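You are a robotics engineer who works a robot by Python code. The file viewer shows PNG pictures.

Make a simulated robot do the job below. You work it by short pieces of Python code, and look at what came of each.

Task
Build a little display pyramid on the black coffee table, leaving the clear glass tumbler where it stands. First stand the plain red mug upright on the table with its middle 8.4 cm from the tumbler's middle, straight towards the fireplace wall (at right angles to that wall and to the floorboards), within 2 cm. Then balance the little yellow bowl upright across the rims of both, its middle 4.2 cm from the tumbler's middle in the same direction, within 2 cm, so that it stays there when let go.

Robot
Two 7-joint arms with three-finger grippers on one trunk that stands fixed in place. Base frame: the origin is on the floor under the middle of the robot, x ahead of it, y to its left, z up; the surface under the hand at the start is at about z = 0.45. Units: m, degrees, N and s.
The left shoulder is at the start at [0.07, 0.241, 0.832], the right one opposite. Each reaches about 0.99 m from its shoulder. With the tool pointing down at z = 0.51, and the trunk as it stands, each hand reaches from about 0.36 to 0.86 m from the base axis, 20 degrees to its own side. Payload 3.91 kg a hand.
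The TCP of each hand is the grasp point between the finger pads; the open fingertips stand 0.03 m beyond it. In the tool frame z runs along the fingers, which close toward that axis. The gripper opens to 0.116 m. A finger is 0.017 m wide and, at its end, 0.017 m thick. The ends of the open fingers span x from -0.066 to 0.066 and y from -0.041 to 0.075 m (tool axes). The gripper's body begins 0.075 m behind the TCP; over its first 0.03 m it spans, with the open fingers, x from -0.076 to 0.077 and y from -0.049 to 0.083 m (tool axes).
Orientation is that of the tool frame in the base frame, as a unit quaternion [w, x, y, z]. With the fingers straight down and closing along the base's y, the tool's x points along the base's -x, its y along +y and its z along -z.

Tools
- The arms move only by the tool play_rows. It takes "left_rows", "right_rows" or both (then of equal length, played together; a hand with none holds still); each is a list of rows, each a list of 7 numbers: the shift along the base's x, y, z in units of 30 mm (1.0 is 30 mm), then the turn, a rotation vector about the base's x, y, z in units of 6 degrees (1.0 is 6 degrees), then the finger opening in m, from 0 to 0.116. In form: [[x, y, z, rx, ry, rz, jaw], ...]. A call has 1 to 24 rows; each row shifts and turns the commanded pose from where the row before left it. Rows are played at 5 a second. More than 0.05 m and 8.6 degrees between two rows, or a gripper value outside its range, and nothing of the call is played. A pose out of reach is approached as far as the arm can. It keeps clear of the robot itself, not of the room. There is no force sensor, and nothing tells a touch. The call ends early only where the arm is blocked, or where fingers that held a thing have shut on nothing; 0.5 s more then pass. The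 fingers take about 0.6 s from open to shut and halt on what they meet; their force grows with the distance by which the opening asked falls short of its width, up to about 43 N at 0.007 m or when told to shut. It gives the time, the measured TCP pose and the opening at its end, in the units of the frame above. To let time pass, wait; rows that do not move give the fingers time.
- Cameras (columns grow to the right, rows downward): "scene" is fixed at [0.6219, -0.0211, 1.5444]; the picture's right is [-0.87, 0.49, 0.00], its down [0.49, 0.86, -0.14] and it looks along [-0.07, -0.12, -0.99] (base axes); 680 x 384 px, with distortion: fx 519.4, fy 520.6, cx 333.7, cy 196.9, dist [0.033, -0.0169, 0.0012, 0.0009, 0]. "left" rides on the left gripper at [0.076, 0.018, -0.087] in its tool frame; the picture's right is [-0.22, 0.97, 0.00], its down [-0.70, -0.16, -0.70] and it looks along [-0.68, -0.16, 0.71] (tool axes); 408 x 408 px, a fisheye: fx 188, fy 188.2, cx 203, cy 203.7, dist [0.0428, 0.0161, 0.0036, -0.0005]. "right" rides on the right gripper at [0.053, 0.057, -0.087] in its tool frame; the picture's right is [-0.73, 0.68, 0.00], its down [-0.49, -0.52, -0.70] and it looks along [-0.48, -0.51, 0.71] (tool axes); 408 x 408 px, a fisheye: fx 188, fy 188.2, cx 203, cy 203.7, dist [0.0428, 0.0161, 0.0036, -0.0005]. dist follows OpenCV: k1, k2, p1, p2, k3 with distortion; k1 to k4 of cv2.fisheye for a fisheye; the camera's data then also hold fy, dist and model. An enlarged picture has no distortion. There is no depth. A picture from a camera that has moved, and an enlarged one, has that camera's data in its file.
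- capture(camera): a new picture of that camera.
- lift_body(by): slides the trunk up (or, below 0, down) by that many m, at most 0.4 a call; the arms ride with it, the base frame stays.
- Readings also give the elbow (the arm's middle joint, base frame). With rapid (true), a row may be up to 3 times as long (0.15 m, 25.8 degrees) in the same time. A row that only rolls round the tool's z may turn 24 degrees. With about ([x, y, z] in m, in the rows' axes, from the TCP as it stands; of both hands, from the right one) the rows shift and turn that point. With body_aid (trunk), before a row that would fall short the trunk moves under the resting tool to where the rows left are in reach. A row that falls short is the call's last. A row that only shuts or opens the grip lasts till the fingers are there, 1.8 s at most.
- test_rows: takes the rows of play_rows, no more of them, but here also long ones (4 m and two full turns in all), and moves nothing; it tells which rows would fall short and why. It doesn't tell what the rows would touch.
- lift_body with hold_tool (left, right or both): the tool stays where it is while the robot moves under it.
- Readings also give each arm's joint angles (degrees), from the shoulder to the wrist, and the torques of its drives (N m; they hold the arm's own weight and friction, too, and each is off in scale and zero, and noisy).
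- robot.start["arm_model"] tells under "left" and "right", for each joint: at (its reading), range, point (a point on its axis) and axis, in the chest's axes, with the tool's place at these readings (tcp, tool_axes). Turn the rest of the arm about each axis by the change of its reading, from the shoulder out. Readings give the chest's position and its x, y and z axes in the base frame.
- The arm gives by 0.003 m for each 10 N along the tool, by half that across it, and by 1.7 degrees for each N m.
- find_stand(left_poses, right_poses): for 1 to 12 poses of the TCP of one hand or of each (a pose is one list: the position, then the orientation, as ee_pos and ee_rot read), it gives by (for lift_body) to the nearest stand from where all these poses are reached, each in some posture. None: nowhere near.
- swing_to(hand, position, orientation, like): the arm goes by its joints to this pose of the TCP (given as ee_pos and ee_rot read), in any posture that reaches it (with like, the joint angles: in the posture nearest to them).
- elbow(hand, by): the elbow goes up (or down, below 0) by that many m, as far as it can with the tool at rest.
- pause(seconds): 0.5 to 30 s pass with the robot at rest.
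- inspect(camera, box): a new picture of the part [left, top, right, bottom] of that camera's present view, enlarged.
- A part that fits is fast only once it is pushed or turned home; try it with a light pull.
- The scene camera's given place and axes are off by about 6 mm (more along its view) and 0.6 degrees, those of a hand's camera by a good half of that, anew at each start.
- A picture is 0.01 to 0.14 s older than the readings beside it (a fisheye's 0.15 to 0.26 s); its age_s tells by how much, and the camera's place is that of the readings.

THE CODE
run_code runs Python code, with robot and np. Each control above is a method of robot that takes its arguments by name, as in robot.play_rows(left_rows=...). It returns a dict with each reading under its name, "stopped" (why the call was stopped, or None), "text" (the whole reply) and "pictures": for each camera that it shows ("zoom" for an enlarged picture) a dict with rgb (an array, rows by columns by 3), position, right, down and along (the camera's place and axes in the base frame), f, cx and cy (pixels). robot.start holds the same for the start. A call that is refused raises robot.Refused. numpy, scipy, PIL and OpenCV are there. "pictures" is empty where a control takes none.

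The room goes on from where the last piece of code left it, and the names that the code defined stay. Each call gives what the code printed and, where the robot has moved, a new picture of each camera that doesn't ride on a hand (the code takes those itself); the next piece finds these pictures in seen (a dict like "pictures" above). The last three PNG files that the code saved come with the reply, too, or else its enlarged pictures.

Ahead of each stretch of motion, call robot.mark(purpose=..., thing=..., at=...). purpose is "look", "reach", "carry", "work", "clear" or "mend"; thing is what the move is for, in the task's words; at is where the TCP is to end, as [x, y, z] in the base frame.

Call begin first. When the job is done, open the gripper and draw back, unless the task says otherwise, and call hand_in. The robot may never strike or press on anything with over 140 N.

Request:
begin()

```text
The code runs in /workdir/runs/start0.
t: 0.0
left_ee_pos: [0.6045, 0.2071, 0.7075]
left_ee_rot: [-0.002, -0.001, 1.0, 0.001]
left_finger_gap: 0.116
left_joint angles: [151.9, 0.6, 5.1, 99.3, 12.9, -61.6, 23.1]
left_joint torques: [21.57, 0.73, 0.05, -10.84, -0.09, 0.06, -0.12]
left_elbow: [0.2756, 0.2432, 1.1422]
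right_ee_pos: [0.5341, -0.2462, 0.7538]
right_ee_rot: [0.0, 0.0, 1.0, 0.0]
right_finger_gap: 0.1162
right_joint angles: [165.3, 2.9, 1.1, 110.9, 13.4, -63.6, 19.7]
right_joint torques: [19.04, -0.01, 0.85, -8.47, 0.08, 0.07, -0.13]
right_elbow: [0.1935, -0.2607, 1.1804]
trunk travel left (down, up): [-0.369, 0.471]
chest position: [0.004, -0.0001, 0.8317]
chest axes: [[1.0, -0.0002, -0.0037], [0.0002, 1.0, 0.0001], [0.0037, -0.0001, 1.0]]
at 0 s; pictures: scene
```

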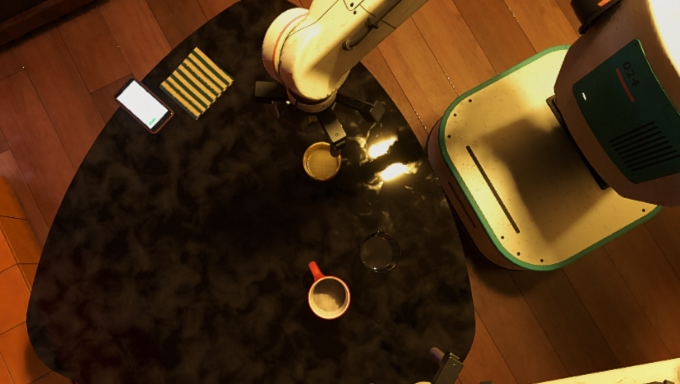

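```python
from PIL import Image
import json
print(robot.start.keys())
print(robot.start['arm_model'])
def save(p,name,scale=1):
    im=Image.fromarray(np.asarray(p['rgb']).astype(np.uint8))
    if scale!=1: im=im.resize((int(im.width*scale),int(im.height*scale)),Image.LANCZOS)
    im.save(name)
def meta(p): return {k:v for k,v in p.items() if k!='rgb'}
S0=robot.capture(camera='scene')['pictures']['scene']
L0=robot.capture(camera='left')['pictures']['left']
R0=robot.capture(camera='right')['pictures']['right']
save(S0,'s.png',2);save(L0,'l.png',2.4);save(R0,'r.png',2.4)
print(meta(S0),meta(L0),meta(R0))
```

```text
dict_keys(['stopped', 'text', 't', 'left_ee_pos', 'left_ee_rot', 'left_finger_gap', 'left_joint angles', 'left_joint torques', 'left_elbow', 'right_ee_pos', 'right_ee_rot', 'right_finger_gap', 'right_joint angles', 'right_joint torques', 'right_elbow', 'trunk travel left (down, up)', 'chest position', 'chest axes', 'pictures', 'arm_model'])
{'left': {'at': [151.93, 0.59, 5.1, 99.28, 12.93, -61.65, 23.05], 'range': [[-66.0, 170.0], [-23.0, 147.0], [-147.0, 147.0], [2.0, 144.0], [-164.0, 164.0], [-164.0, 164.0], [-172.0, 172.0]], 'point': [[0.0669, 0.1652, 0.0006], [0.0669, 0.2411, 0.0006], [0.1188, 0.2423, 0.0987], [0.2685, 0.2421, 0.3127], [0.3872, 0.2308, 0.2636], [0.5978, 0.2071, 0.1042], [0.5981, 0.2071, 0.0492]], 'axis': [[0.0, -1.0, 0.0001], [-0.8841, 0.0001, 0.4673], [-0.4673, -0.0104, -0.884], [0.0738, 0.996, -0.0507], [-0.7941, 0.0894, 0.6011], [-0.3425, -0.7966, 0.498], [-0.0065, 0.0001, 1.0]], 'slides': [False, False, False, False, False, False, False], 'tcp': [0.5992, 0.207, -0.1208], 'tool_axes': [[-1.0, 0.0003, -0.0065], [0.0003, 1.0, -0.0001], [0.0065, -0.0001, -1.0]]}, 'right': {'at': [165.3, 2.85, 1.08, 110.95, 13.44, -63.58, 19.75], 'range': [[-66.0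, 170.0], [-23.0, 147.0], [-147.0, 147.0], [2.0, 144.0], [-164.0, 164.0], [-164.0, 164.0], [-172.0, 172.0]], 'point': [[0.0669, -0.165, 0.0006], [0.0669, -0.2409, 0.0007], [0.0947, -0.2464, 0.108], [0.1909, -0.2586, 0.3505], [0.3114, -0.2555, 0.3048], [0.5275, -0.2461, 0.1514], [0.5278, -0.2462, 0.0964]], 'axis': [[0.0, -1.0, 0.0001], [0.9682, 0.0, -0.2501], [0.2498, -0.0496, 0.967], [-0.0059, 0.9986, 0.0528], [0.8149, 0.0353, -0.5785], [0.2959, -0.8154, -0.4977], [0.0065, -0.0007, -1.0]], 'slides': [False, False, False, False, False, False, False], 'tcp': [0.529, -0.2463, -0.0736], 'tool_axes': [[-1.0, 0.0, -0.0065], [0.0, 1.0, -0.0007], [0.0065, -0.0007, -1.0]]}}
{'position': array([ 0.6219, -0.0211,  1.5444]), 'right': array([-0.8707,  0.4918,  0.    ]), 'down': array([ 0.4869,  0.862 , -0.1408]), 'along': array([-0.0692, -0.1226, -0.99  ]), 'f': 519.4, 'cx': 333.7, 'cy': 196.9, 'fy': 520.6, 'dist': array([ 0.033 , -0.0169,  0.0012,  0.0009,  0.    ]), 'model': 'radial', 'age_s': 0.112} {'position': array([0.5291, 0.2245, 0.7925]), 'right': array([ 2.234e-01,  9.747e-01, -7.000e-04]), 'down': array([ 0.6969, -0.1592,  0.6992]), 'along': array([ 0.6814, -0.1568, -0.7149]), 'f': 188.0, 'cx': 203.0, 'cy': 203.7, 'fy': 188.2, 'dist': array([ 0.0428,  0.0161,  0.0036, -0.0005]), 'model': 'fisheye', 'age_s': 0.218} {'position': array([ 0.4807, -0.189 ,  0.8394]), 'right': array([ 7.329e-01,  6.803e-01, -5.000e-04]), 'down': array([ 0.4856, -0.5226,  0.7008]), 'along': array([ 0.4766, -0.5139, -0.7133]), 'f': 188.0, 'cx': 203.0, 'cy': 203.7, 'fy': 188.2, 'dist': array([ 0.0428,  0.0161,  0.0036, -0.0005]), 'model': 'fisheye', 'age_s': 0.225}
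at 0 s; pictures: s.png, l.png, r.png
```

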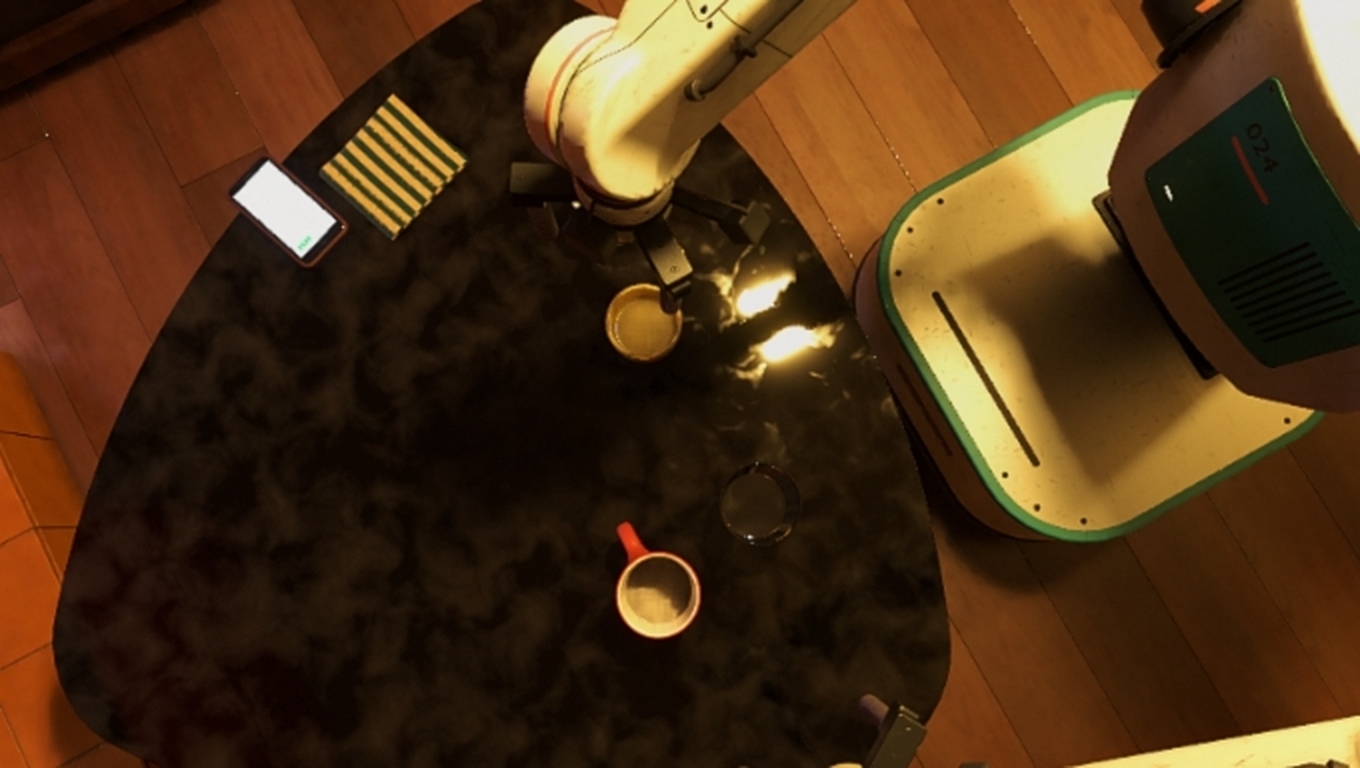

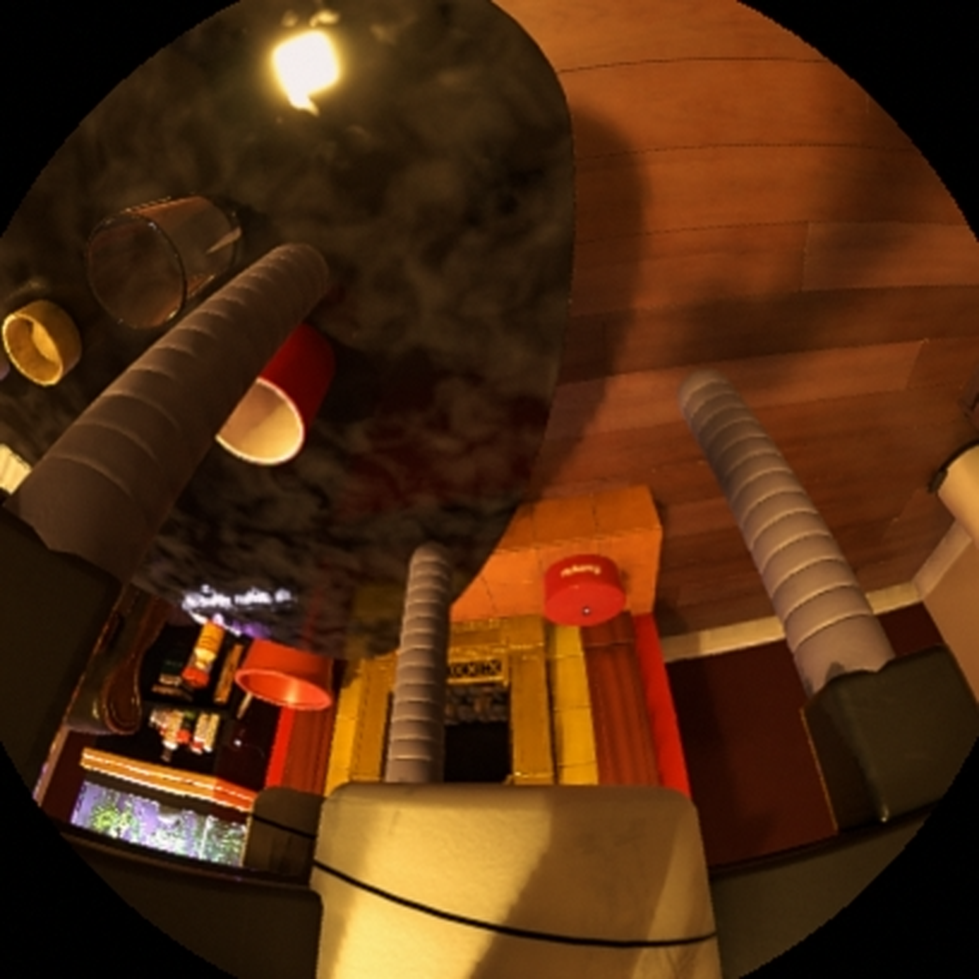

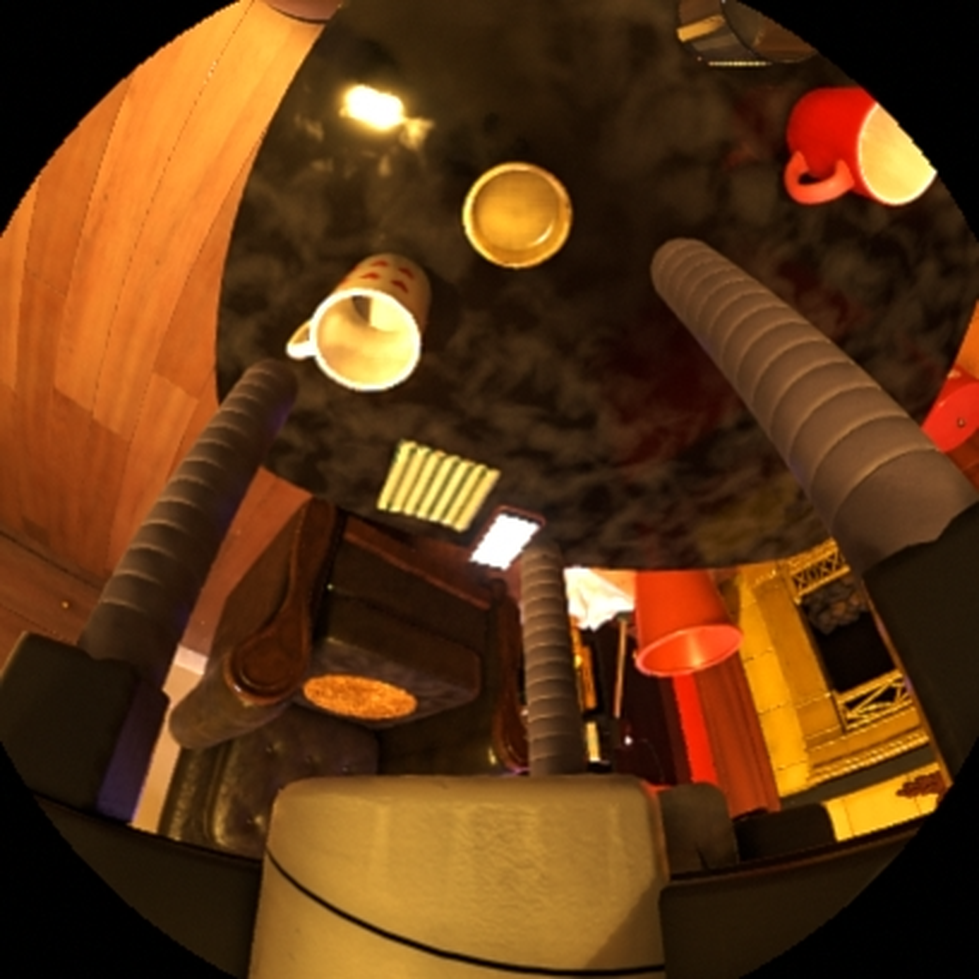

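```python
import cv2
from scipy.spatial.transform import Rotation as Rot
def Rm(p): return np.stack([p['right'],p['down'],p['along']],1)
def KK(p): return np.array([[p['f'],0,p['cx']],[0,p.get('fy',p['f']),p['cy']],[0,0,1.]])
def ray(p,uv):
    uv=np.asarray(uv,float).reshape(-1,1,2)
    m=p.get('model')
    if m=='fisheye': n=cv2.fisheye.undistortPoints(uv,KK(p),np.array(p['dist']))
    elif m=='radial': n=cv2.undistortPoints(uv,KK(p),np.array(p['dist']))
    else: n=cv2.undistortPoints(uv,KK(p),None)
    n=n.reshape(-1,2); d=np.c_[n,np.ones(len(n))]@Rm(p).T
    return d/np.linalg.norm(d,axis=1,keepdims=True)
def onz(p,uv,z):
    d=ray(p,uv); o=np.array(p['position']); return o+d*((z-o[2])/d[:,2])[:,None]
def proj(p,X):
    X=np.asarray(X,float).reshape(-1,3); c=(X-p['position'])@Rm(p)
    m=p.get('model')
    if m=='fisheye':
        r=np.hypot(c[:,0],c[:,1]); th=np.arctan2(r,c[:,2]); k=p['dist']
        td=th*(1+k[0]*th**2+k[1]*th**4+k[2]*th**6+k[3]*th**8)
        return np.c_[p['f']*td*c[:,0]/r+p['cx'],p['fy']*td*c[:,1]/r+p['cy']]
    u,_=cv2.projectPoints(c,np.zeros(3),np.zeros(3),KK(p),np.array(p['dist']) if m=='radial' else None)
    return u.reshape(-1,2)
def zoom(cam,box,name=None,gamma=1,scale=None):
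    p=robot.inspect(camera=cam,box=box)['pictures']['zoom']
    if name:
        a=(255*(p['rgb']/255.)**gamma).astype(np.uint8)
        im=Image.fromarray(a)
        if scale: im=im.resize((int(im.width*scale),int(im.height*scale)),Image.LANCZOS)
        im.save(name)
    return p
Z1=zoom('scene',[295,220,410,335],'z1.png',0.6)
Z2=zoom('scene',[290,128,354,192],'z2.png',0.8)
Z3=zoom('left',[20,60,160,200],'z3.png',0.6)
for z in (Z1,Z2,Z3): print(z['rgb'].shape,meta(z))
for a,b in [((825,42),(917,190)),((1008,0),(1075,98)),((905,0),(990,140)),((110,50),(183,185)),((755,95),(850,258))]:
    P=onz(S0,np.array([a,b])/2,0); d=P[1]-P[0]; print(P,np.degrees(np.arctan2(d[1],d[0])))
```

```text
(385, 680, 3) {'position': array([ 0.6219, -0.0211,  1.5444]), 'right': array([-0.8707,  0.4918,  0.    ]), 'down': array([ 0.4869,  0.862 , -0.1408]), 'along': array([-0.0692, -0.1226, -0.99  ]), 'f': 1749.4, 'cx': 276.7, 'cy': -77.6, 'age_s': 0.112}
(385, 680, 3) {'position': array([ 0.6219, -0.0211,  1.5444]), 'right': array([-0.8707,  0.4918,  0.    ]), 'down': array([ 0.4869,  0.862 , -0.1408]), 'along': array([-0.0692, -0.1226, -0.99  ]), 'f': 3132.8, 'cx': 410.3, 'cy': 414.5, 'age_s': 0.112}
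(408, 408, 3) {'position': array([0.5291, 0.2245, 0.7925]), 'right': array([ 2.234e-01,  9.747e-01, -7.000e-04]), 'down': array([ 0.6969, -0.1592,  0.6992]), 'along': array([ 0.6814, -0.1568, -0.7149]), 'f': 192.0, 'cx': 411.7, 'cy': 411.7, 'age_s': 0.218}
[[ 0.02433406 -0.57597843  0.        ]
 [ 0.02372627 -0.29892552  0.        ]] 90.12569350011638
[[-0.26085528 -0.49348705  0.        ]
 [-0.26534727 -0.30473119  0.        ]] 91.36326018674765
[[-0.12057585 -0.57376515  0.        ]
 [-0.1156215  -0.31186349  0.        ]] 88.91627485210759
[[ 1.00594098 -1.11255896  0.        ]
 [ 1.00303971 -0.86045212  0.        ]] 90.65933661092456
[[ 0.16353724 -0.55477984  0.        ]
 [ 0.16824934 -0.25730766  0.        ]] 89.0924836347838
at 0 s; pictures: z1.png, z2.png, z3.png
```

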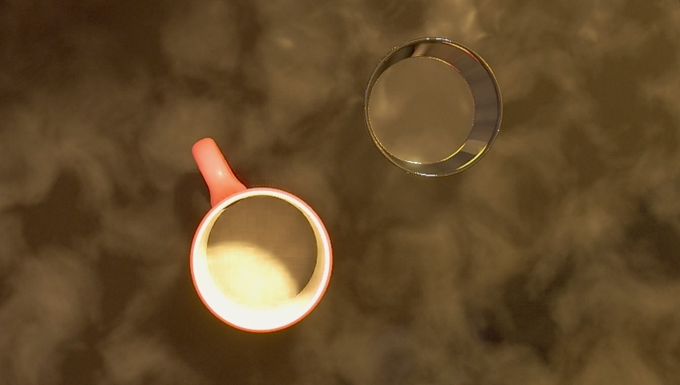

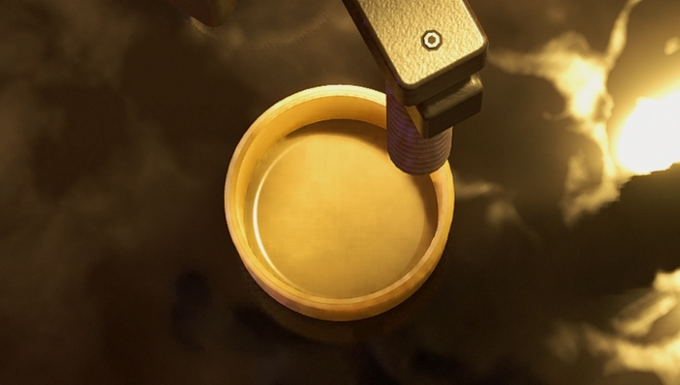

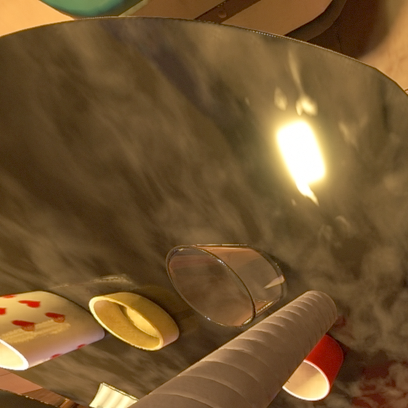

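```python
ZLt=zoom('left',[32,76,104,140],'z1.png',0.55,2.4)
ZLm=zoom('left',[85,130,145,198],'z2.png',0.8,2.4)
ZRm=zoom('right',[322,28,396,92],'z3.png',1,2.4)
for z in (ZLt,ZLm,ZRm): print(z['rgb'].shape,meta(z))
```

```text
(408, 408, 3) {'position': array([0.5291, 0.2245, 0.7925]), 'right': array([ 2.234e-01,  9.747e-01, -7.000e-04]), 'down': array([ 0.6969, -0.1592,  0.6992]), 'along': array([ 0.6814, -0.1568, -0.7149]), 'f': 491.2, 'cx': 699.4, 'cy': 558.5, 'age_s': 0.218}
(408, 408, 3) {'position': array([0.5291, 0.2245, 0.7925]), 'right': array([ 2.234e-01,  9.747e-01, -7.000e-04]), 'down': array([ 0.6969, -0.1592,  0.6992]), 'along': array([ 0.6814, -0.1568, -0.7149]), 'f': 941.3, 'cx': 703.6, 'cy': 437.0, 'age_s': 0.218}
(408, 408, 3) {'position': array([ 0.4807, -0.189 ,  0.8394]), 'right': array([ 7.329e-01,  6.803e-01, -5.000e-04]), 'down': array([ 0.4856, -0.5226,  0.7008]), 'along': array([ 0.4766, -0.5139, -0.7133]), 'f': 293.8, 'cx': -222.2, 'cy': 629.8, 'age_s': 0.225}
at 0 s; pictures: z1.png, z2.png, z3.png
```

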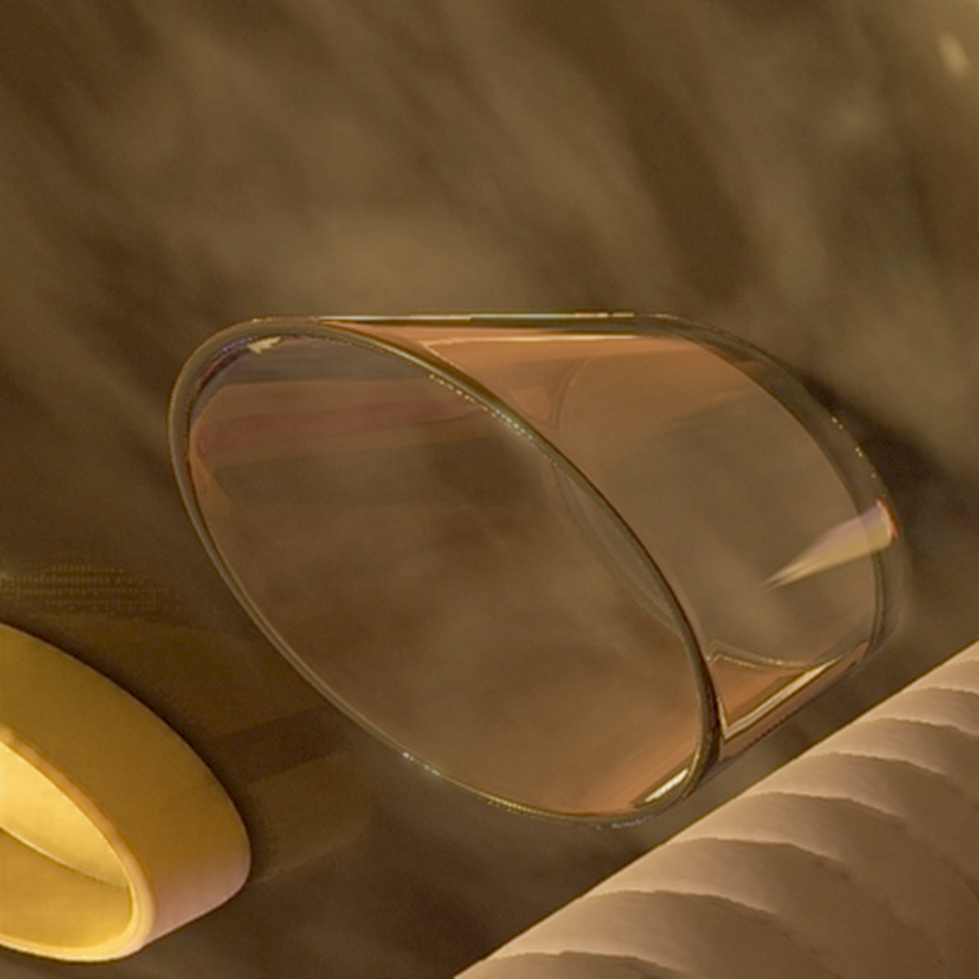

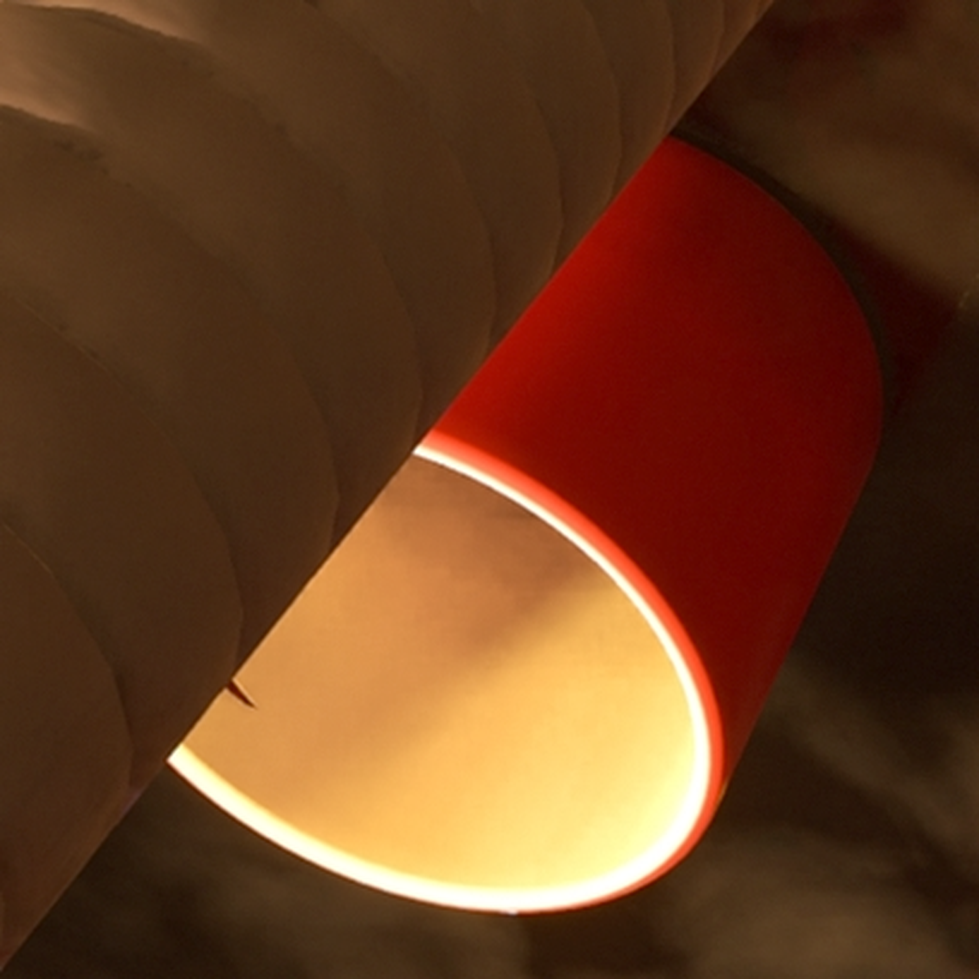

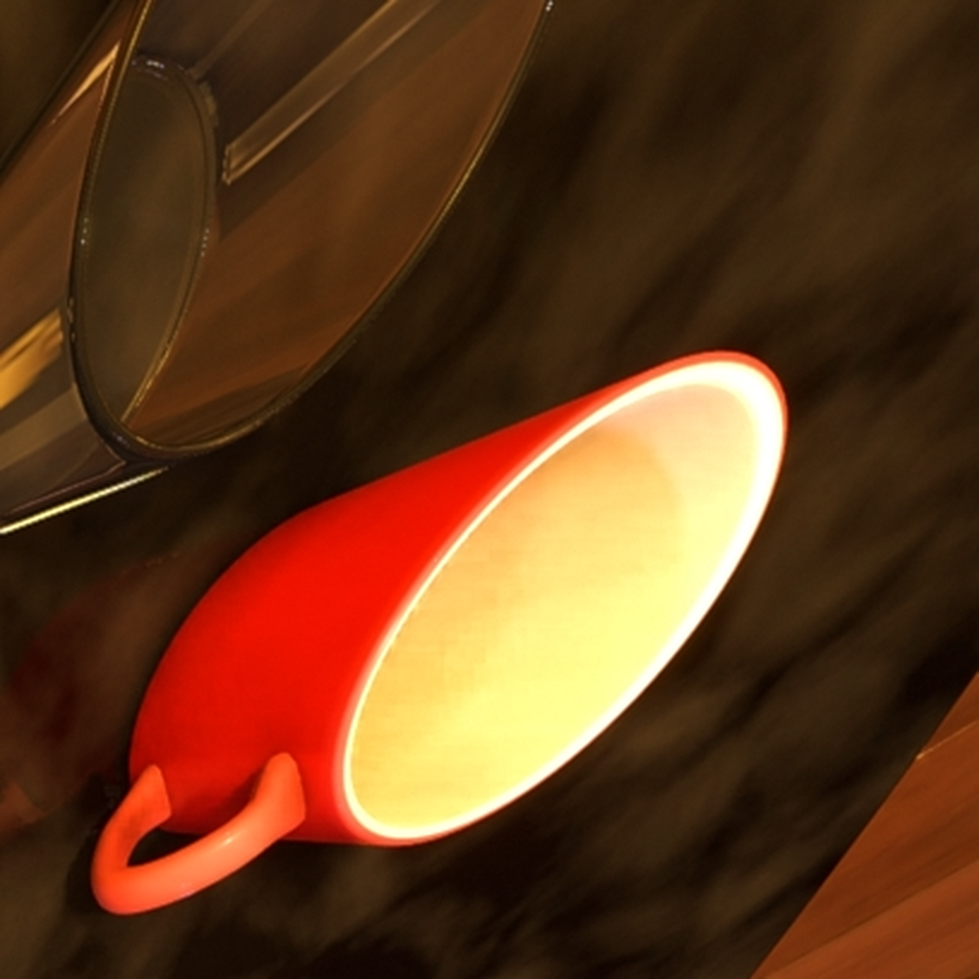

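```python
ZLb=zoom('left',[0,120,40,165],'z1.png',0.8,2.4)
ZRb=zoom('right',[185,60,245,120],'z2.png',1,2.4)
ZSt=zoom('scene',[348,220,412,284],'z3.png',0.55,2)
ZSm=zoom('scene',[295,258,359,322])
for z in (ZLb,ZRb,ZSt): print(z['rgb'].shape,meta(z))
```

```text
(408, 408, 3) {'position': array([0.5291, 0.2245, 0.7925]), 'right': array([ 2.234e-01,  9.747e-01, -7.000e-04]), 'down': array([ 0.6969, -0.1592,  0.6992]), 'along': array([ 0.6814, -0.1568, -0.7149]), 'f': 651.9, 'cx': 1138.3, 'cy': 524.9, 'age_s': 0.218}
(408, 408, 3) {'position': array([ 0.4807, -0.189 ,  0.8394]), 'right': array([ 7.329e-01,  6.803e-01, -5.000e-04]), 'down': array([ 0.4856, -0.5226,  0.7008]), 'along': array([ 0.4766, -0.5139, -0.7133]), 'f': 885.9, 'cx': 134.3, 'cy': 826.1, 'age_s': 0.225}
(385, 680, 3) {'position': array([ 0.6219, -0.0211,  1.5444]), 'right': array([-0.8707,  0.4918,  0.    ]), 'down': array([ 0.4869,  0.862 , -0.1408]), 'along': array([-0.0692, -0.1226, -0.99  ]), 'f': 3136.8, 'cx': 60.8, 'cy': -139.1, 'age_s': 0.112}
at 0 s; pictures: z1.png, z2.png, z3.png
```

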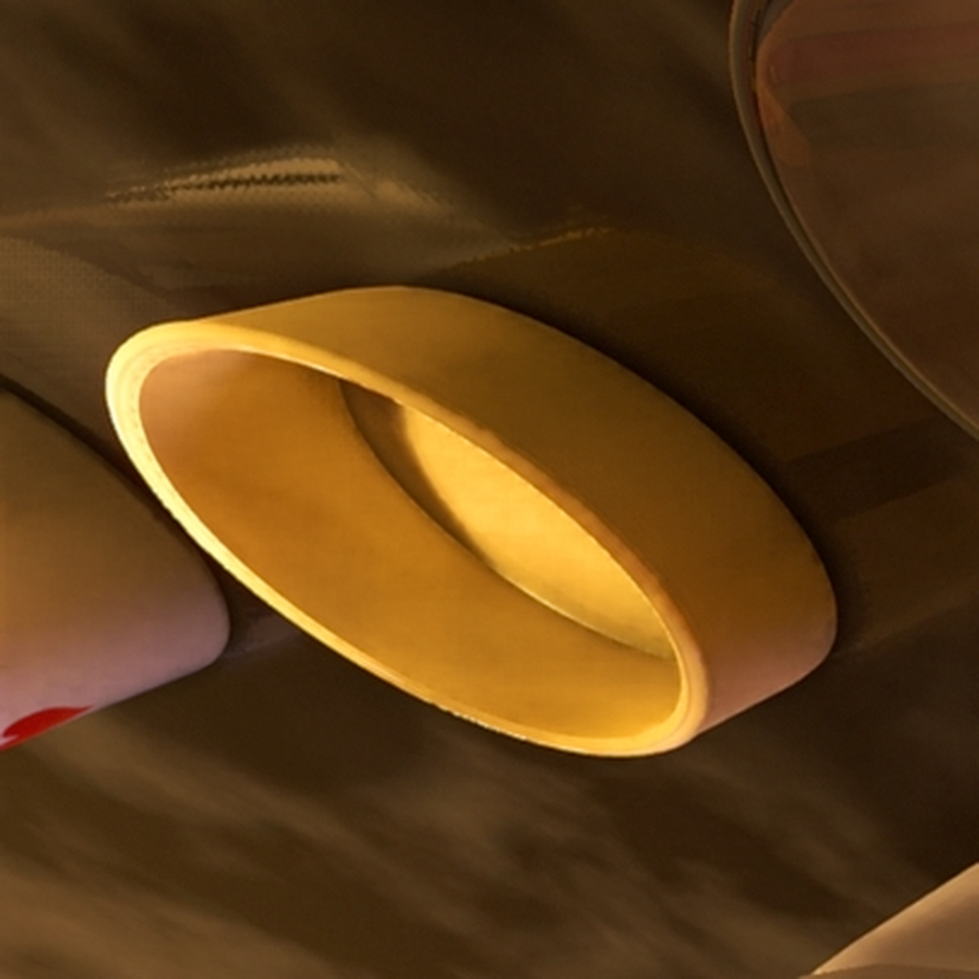

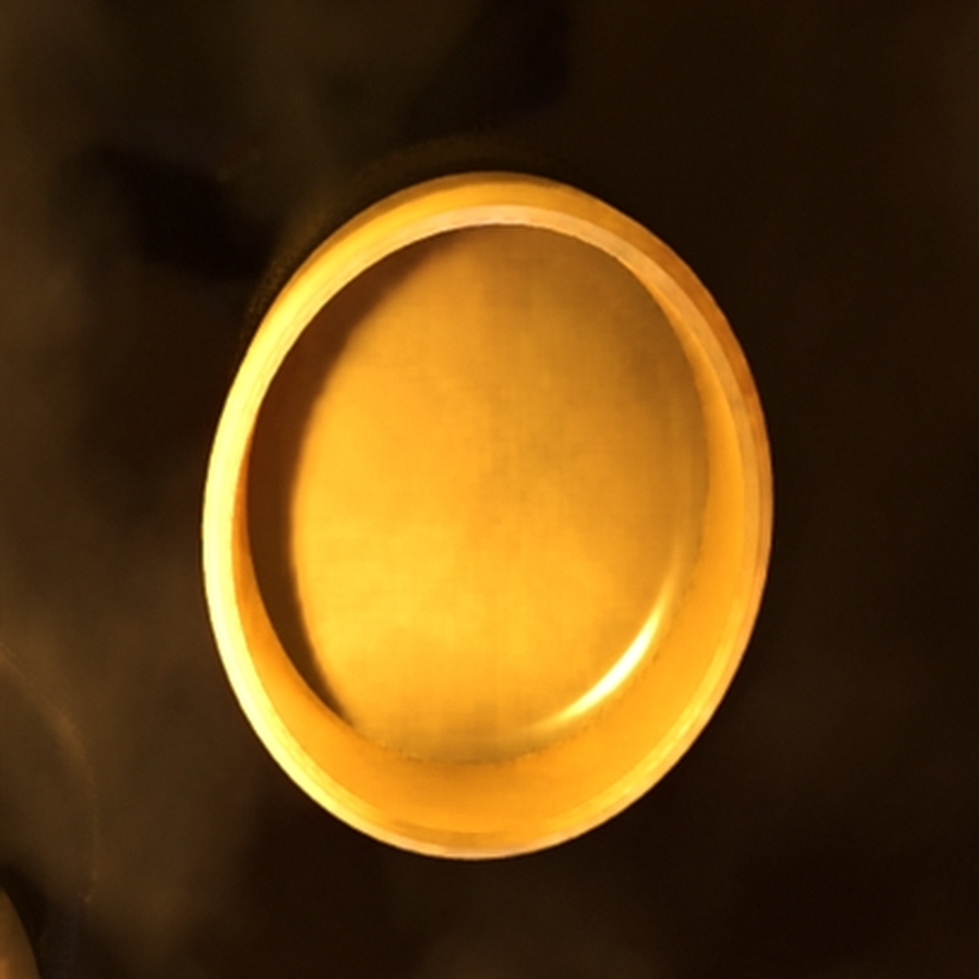

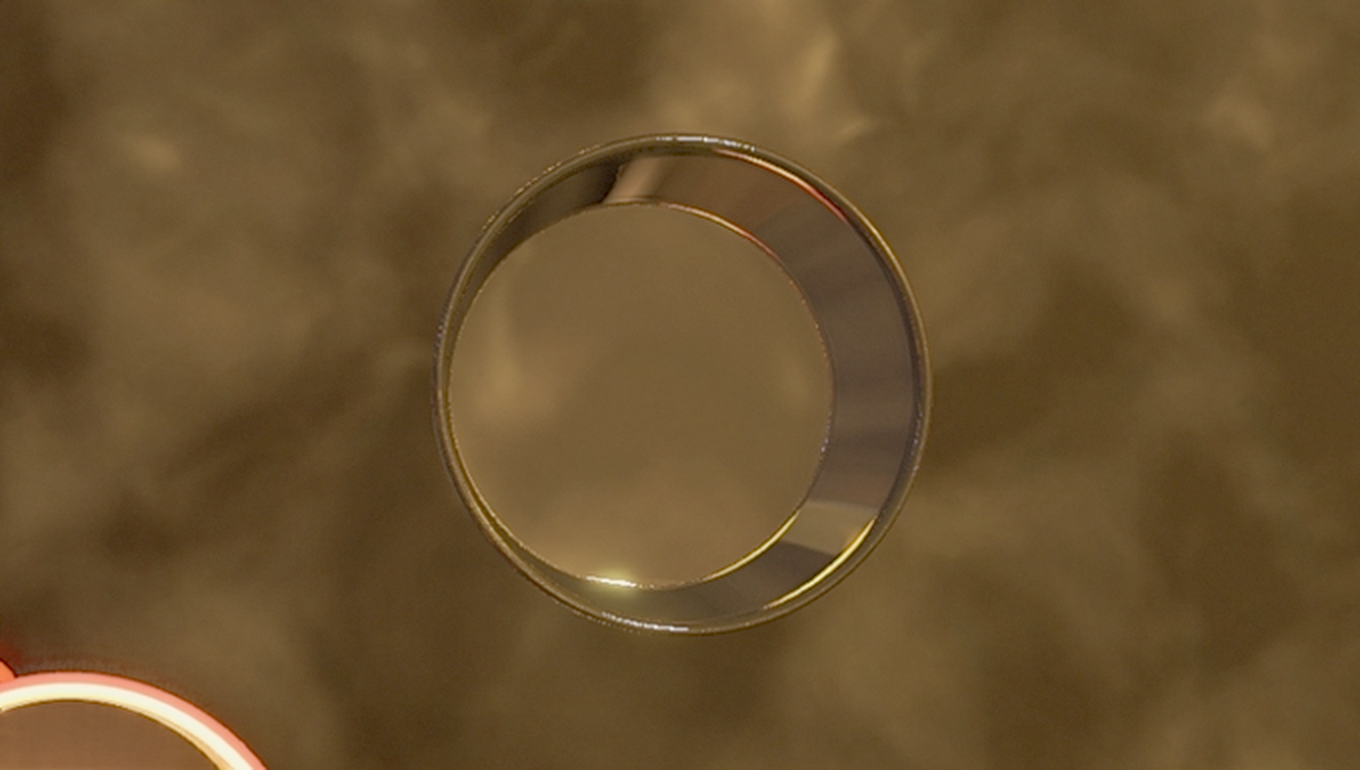

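```python
from scipy.optimize import least_squares
def U(pts,s): return (np.array(pts,float)+.5)/s-.5
obs=[
('t','S',ZSt,U([(682,133),(432,385),(932,385),(685,635),(505,207),(860,208),(860,561),(507,562)],2)),
('t','L',ZLt,U([(167,420),(195,350),(265,318),(350,331),(450,369),(560,455),(655,565),(712,680),(718,745),(680,803),(610,827),(500,805),(405,760),(300,678),(215,565)],2.4)),
('t','R',ZRm,U([(553,5),(510,110),(440,230),(350,345),(260,428),(170,462),(100,435),(68,340),(75,220),(105,100)],2.4)),
('m','S',Z1,U([(190,260),(332,260),(261,187),(261,333),(311,209),(311,311),(211,311)],1)),
('m','L',ZLm,U([(435,431),(520,470),(600,530),(680,625),(722,730),(720,800),(680,862),(600,903),(515,913),(400,897),(280,846),(170,765)],2.4)),
('m','R',ZRm,U([(720,351),(770,368),(788,420),(765,520),(700,630),(600,735),(500,812),(410,846),(355,830),(335,770),(355,680),(420,570),(510,470),(620,392)],2.4)),
('b','S',Z2,U([(224,200),(340,85),(455,200),(258,119),(260,282),(340,309)],1)[:5]),
('b','L',ZLb,U([(105,385),(125,340),(185,320),(300,343),(420,392),(560,485),(660,590),(706,680),(690,740),(625,757),(500,735),(350,662),(220,565),(135,465)],2.4)),
('b','R',ZRb,U([(202,540),(225,665),(300,785),(390,845),(480,860),(590,830),(690,745),(755,620)],2.4)),
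]
def corr(p,c):
    q=dict(p); R=Rot.from_rotvec(c[3:]).as_matrix()
    q['position']=p['position']+c[:3]
    for k in('right','down','along'): q[k]=R@p[k]
    return q
def cres(p,uv,c):
    # angular distance of rays to circle (x,y,z,r)
    a=np.linspace(0,2*np.pi,1440,endpoint=False)
    P=np.c_[c[0]+c[3]*np.cos(a),c[1]+c[3]*np.sin(a),np.full(len(a),c[2])]-p['position']
    P/=np.linalg.norm(P,axis=1,keepdims=True)
    d=ray(p,uv); i=np.argmax(d@P.T,1)
    n=np.cross(P[(i+1)%len(a)],P[i-1]); n/=np.linalg.norm(n,axis=1,keepdims=True)
    return (n*d).sum(1)
names=['t','m','b'];cams=['S','L','R']
sig={'S':np.r_[.004,.004,.006,[np.radians(.4)]*3],'L':np.r_[[.0022]*3,[np.radians(.22)]*3],'R':np.r_[[.0022]*3,[np.radians(.22)]*3]}
def f(x):
    r=[]
    for o,c,p,uv in obs:
        i=names.index(o);j=cams.index(c)
        r+=list(cres(corr(p,x[12+6*j:18+6*j]),uv,x[4*i:4*i+4])/(0.0005 if c=='S' else .0015))
    for j,c in enumerate(cams): r+=list(x[12+6*j:18+6*j]/sig[c])
    return np.array(r)
x0=np.r_[.53,0,.54,.04,.65,.02,.54,.04,.53,-.22,.48,.04,np.zeros(18)]
s=least_squares(f,x0,x_scale=.01);X=s.x
np.set_printoptions(precision=4,suppress=True,linewidth=150)
print(X[:12].reshape(3,4));print(X[12:].reshape(3,6));print(s.cost,np.sqrt(np.diag(np.linalg.inv(s.jac.T@s.jac)))[:12])
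CS,CL,CR=X[12:].reshape(3,6)
# bases
for nm,p,c,uv,i in [('t',ZLt,CL,U([(680,320),(760,355),(835,420),(890,505),(908,580),(890,635)],2.4),0),('m',ZLm,CL,U([(675,137),(760,187),(830,258),(875,345),(882,410)],2.4),1),('m',ZRm,CR,U([(300,512),(230,567),(170,645),(135,730),(130,780)],2.4),1),('b',ZLb,CL,U([(400,286),(500,306),(620,365),(740,455),(815,555),(836,620)],2.4),2)]:
    s2=least_squares(lambda y:cres(corr(p,c),uv,[X[4*i],X[4*i+1],y[0],y[1]]),[.45,.035],x_scale=.01);print(nm,s2.x,s2.fun)
print('handle',onz(corr(Z1,CS),[(202,140),(228,195)],.52))
print('other mug',onz(corr(R0,CR),U([(365,338),(365,288),(422,338),(310,338),(365,390),(288,350)],2.4),.55))
```

```text
[[ 0.5321 -0.0041  0.5438  0.0399]
 [ 0.6589  0.0231  0.5475  0.0399]
 [ 0.5397 -0.2232  0.4885  0.0396]]
[[ 0.0012 -0.0003 -0.0007  0.006  -0.0043  0.0066]
 [-0.0001  0.0001 -0.0001  0.0028 -0.0005 -0.0027]
 [-0.0003  0.      0.0002 -0.005   0.0047  0.0008]]
20.796197407535452 [0.0017 0.0017 0.0025 0.0003 0.0019 0.0017 0.0026 0.0003 0.0019 0.0023 0.0032 0.0003]
t [0.4518 0.0344] [ 0.      0.0013  0.0009 -0.0005 -0.0016 -0.0001]
m [0.4566 0.0378] [ 0.0001  0.0001  0.     -0.0003  0.0002]
m [0.458  0.0384] [ 0.     -0.     -0.0004  0.0002  0.0002]
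b [0.4562 0.0376] [-0.0001 -0.0001  0.0001 -0.0006  0.0005  0.0001]
handle [[ 0.6567 -0.052   0.52  ]
 [ 0.6587 -0.017   0.52  ]]
other mug [[ 0.5073 -0.3486  0.55  ]
 [ 0.4859 -0.3177  0.55  ]
 [ 0.5384 -0.322   0.55  ]
 [ 0.4752 -0.3749  0.55  ]
 [ 0.5319 -0.3854  0.55  ]
 [ 0.4664 -0.3945  0.55  ]]
at 0 s; pictures: none, as the robot has not moved
```

```python
ST=dict(robot.start)
def qR(q): return Rot.from_quat([q[1],q[2],q[3],q[0]])
RD=qR([0,0,1,0])
def yawR(y): return Rot.from_euler('z',y,degrees=True)*RD
def mkrows(hand,pts,R1,jaw,n,jaw0=None,st=None):
    st=st or ST
    p0=np.array(st[hand+'_ee_pos']);R0_=qR(st[hand+'_ee_rot'])
    C=np.array([p0]+[np.array(p,float) for p in pts])
    t=np.linspace(0,1,400)
    from math import comb
    k=len(C)-1
    B=sum(comb(k,i)*((t**i)*(1-t)**(k-i))[:,None]*C[i] for i in range(k+1))
    L=np.r_[0,np.cumsum(np.linalg.norm(np.diff(B,axis=0),axis=1))]
    u=np.linspace(0,1,n+1); s=.25*u+.75*(1-np.cos(np.pi*u))/2
    P=np.stack([np.interp(s*L[-1],L,B[:,i]) for i in range(3)],1)
    rv=np.zeros(3) if R1 is None else (R1*R0_.inv()).as_rotvec(degrees=True)
    j0=jaw if jaw0 is None else jaw0
    return [list(map(float,np.r_[(P[i+1]-P[i])/.03,rv*(s[i+1]-s[i])/6,j0+(jaw-j0)*u[i+1]])) for i in range(n)],P
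def play(hand,rows):
    global ST
    r=robot.play_rows(**{hand+'_rows':rows}); ST.update(r)
    print('stopped',r['stopped'],'t',r['t'],r[hand+'_ee_pos'],r[hand+'_ee_rot'],r[hand+'_finger_gap'],r[hand+'_joint torques'])
    return r
def overlay(p,name,circs=(),pts=(),s=2.4,gamma=.7):
    a=(255*(p['rgb']/255.)**gamma).astype(np.uint8)
    a=cv2.resize(a,None,fx=s,fy=s,interpolation=cv2.INTER_CUBIC)
    an=np.linspace(0,2*np.pi,60,endpoint=False)
    for c in circs:
        for u in proj(p,np.c_[c[0]+c[3]*np.cos(an),c[1]+c[3]*np.sin(an),np.full(60,c[2])]):
            cv2.circle(a,tuple(np.round((u+.5)*s-.5).astype(int).tolist()),1,(0,255,255),-1)
    if len(pts):
        for u in proj(p,pts): cv2.circle(a,tuple(np.round((u+.5)*s-.5).astype(int).tolist()),3,(0,255,0),-1)
    Image.fromarray(a).save(name)
def fingers(hand,st=None):
    st=st or ST
    R=qR(st[hand+'_ee_rot']);p=np.array(st[hand+'_ee_pos']);r=st[hand+'_finger_gap']/2+.0085
    return np.array([p+R.apply([r*np.cos(a),r*np.sin(a),z]) for a in np.radians([90,210,330]) for z in(.03,.0215,0,-.03)])
overlay(corr(L0,CL),'z1.png',X[:12].reshape(3,4),fingers('left'))
overlay(corr(R0,CR),'z2.png',X[:12].reshape(3,4),fingers('right'))
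Zg=zoom('scene',[240,60,400,170]);overlay(corr(Zg,CS),'z3.png',[],fingers('right'),2,.5)
rows,P=mkrows('left',[[.659,.023,.68],[.659,.023,.615]],yawR(15),.116,8)
print(robot.test_rows(left_rows=rows)['text'])
```

```text
every row is in reach
at 0 s; pictures: scene, z1.png, z2.png, z3.png
```

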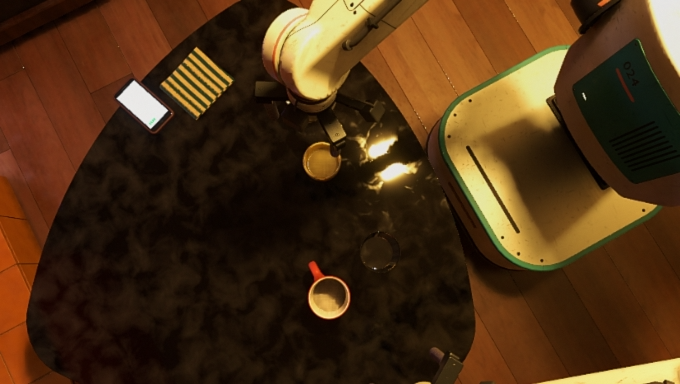

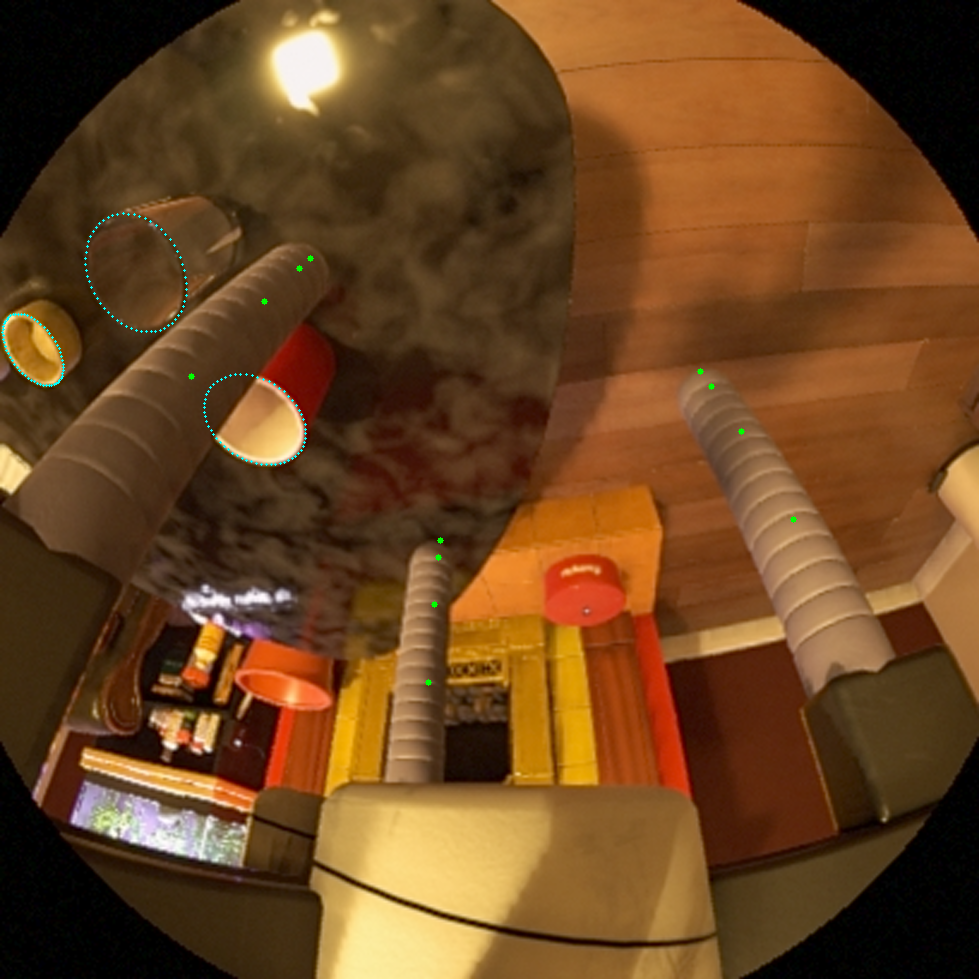

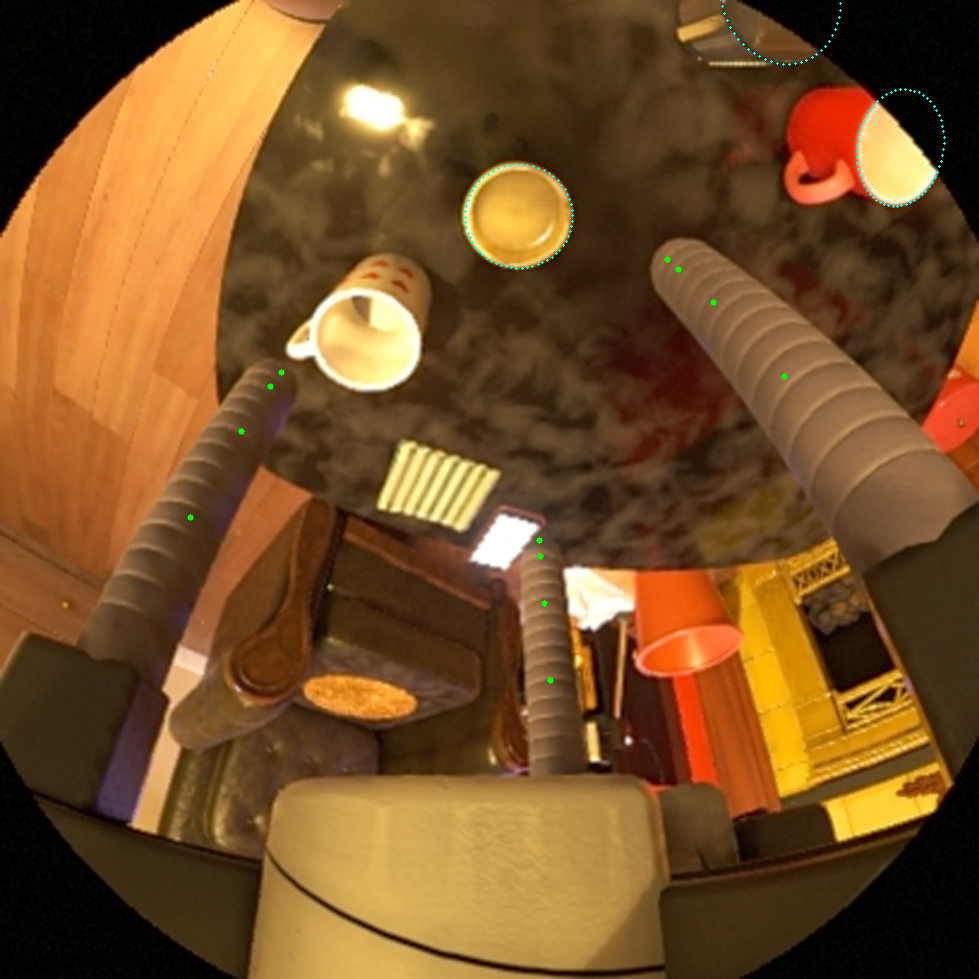

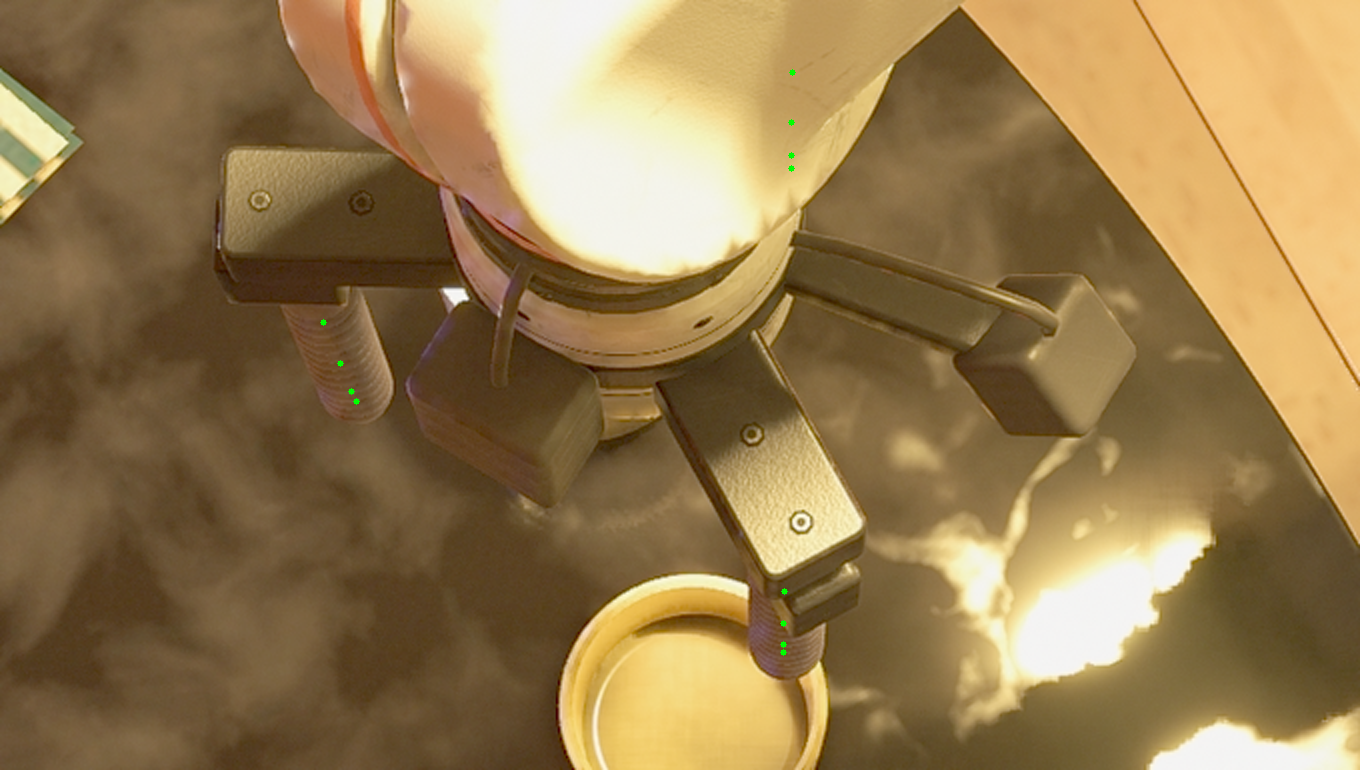

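```python
robot.mark(purpose='reach',thing='plain red mug',at=[.659,.023,.52])
rows,P=mkrows('left',[[.659,.023,.69],[.659,.023,.60]],yawR(18),.116,9)
play('left',rows)
L1=robot.capture(camera='left')['pictures']['left']
overlay(L1,'z1.png',X[:12].reshape(3,4),fingers('left'))
```

```text
stopped None t 2.8 [0.6586, 0.0231, 0.6009] [0.002, -0.156, 0.988, 0.0] 0.116 [25.8, 6.9, -0.09, -10.5, -0.04, -0.17, -0.07]
at 3 s; pictures: scene, z1.png
```

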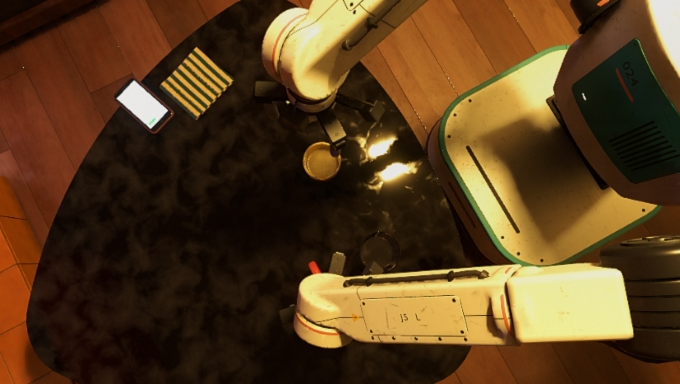

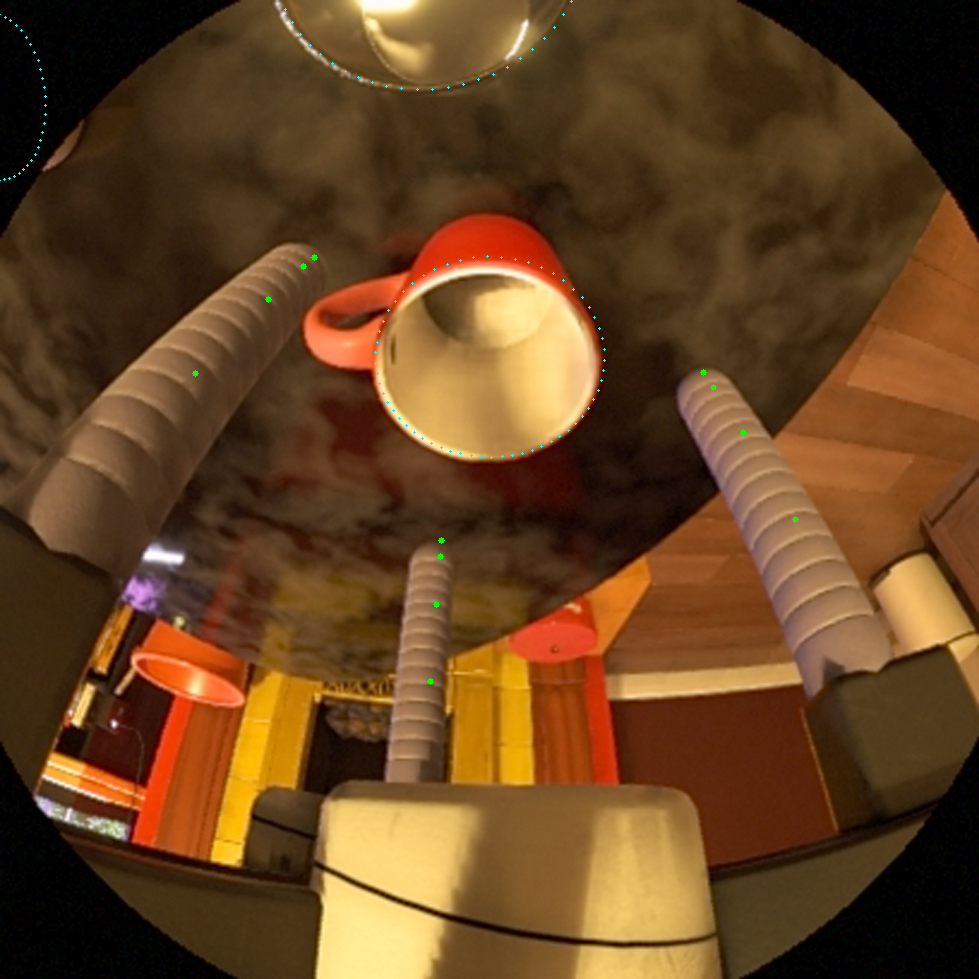

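```python
ZL1t=zoom('left',[110,0,240,60],'z2.png',.6,2.4); ZL1m=zoom('left',[145,80,265,200],'z3.png',.8,2.4); ST1=dict(ST)
rows,P=mkrows('left',[[.659,.023,.52]],yawR(18),.108,5,jaw0=.116)
rows+=[[0,0,0,0,0,0,.09],[0,0,0,0,0,0,.072],[0,0,0,0,0,0,.072]]
play('left',rows)
L2=robot.capture(camera='left')['pictures']['left'];ST2=dict(ST)
overlay(L2,'z1.png',X[:12].reshape(3,4),fingers('left'))
```

```text
stopped None t 5.5 [0.6589, 0.0228, 0.5196] [0.001, -0.154, 0.988, 0.0] 0.078 [26.48, 5.16, 1.41, -10.01, 0.08, -0.13, -0.13]
at 6 s; pictures: scene, z2.png, z3.png, z1.png
```

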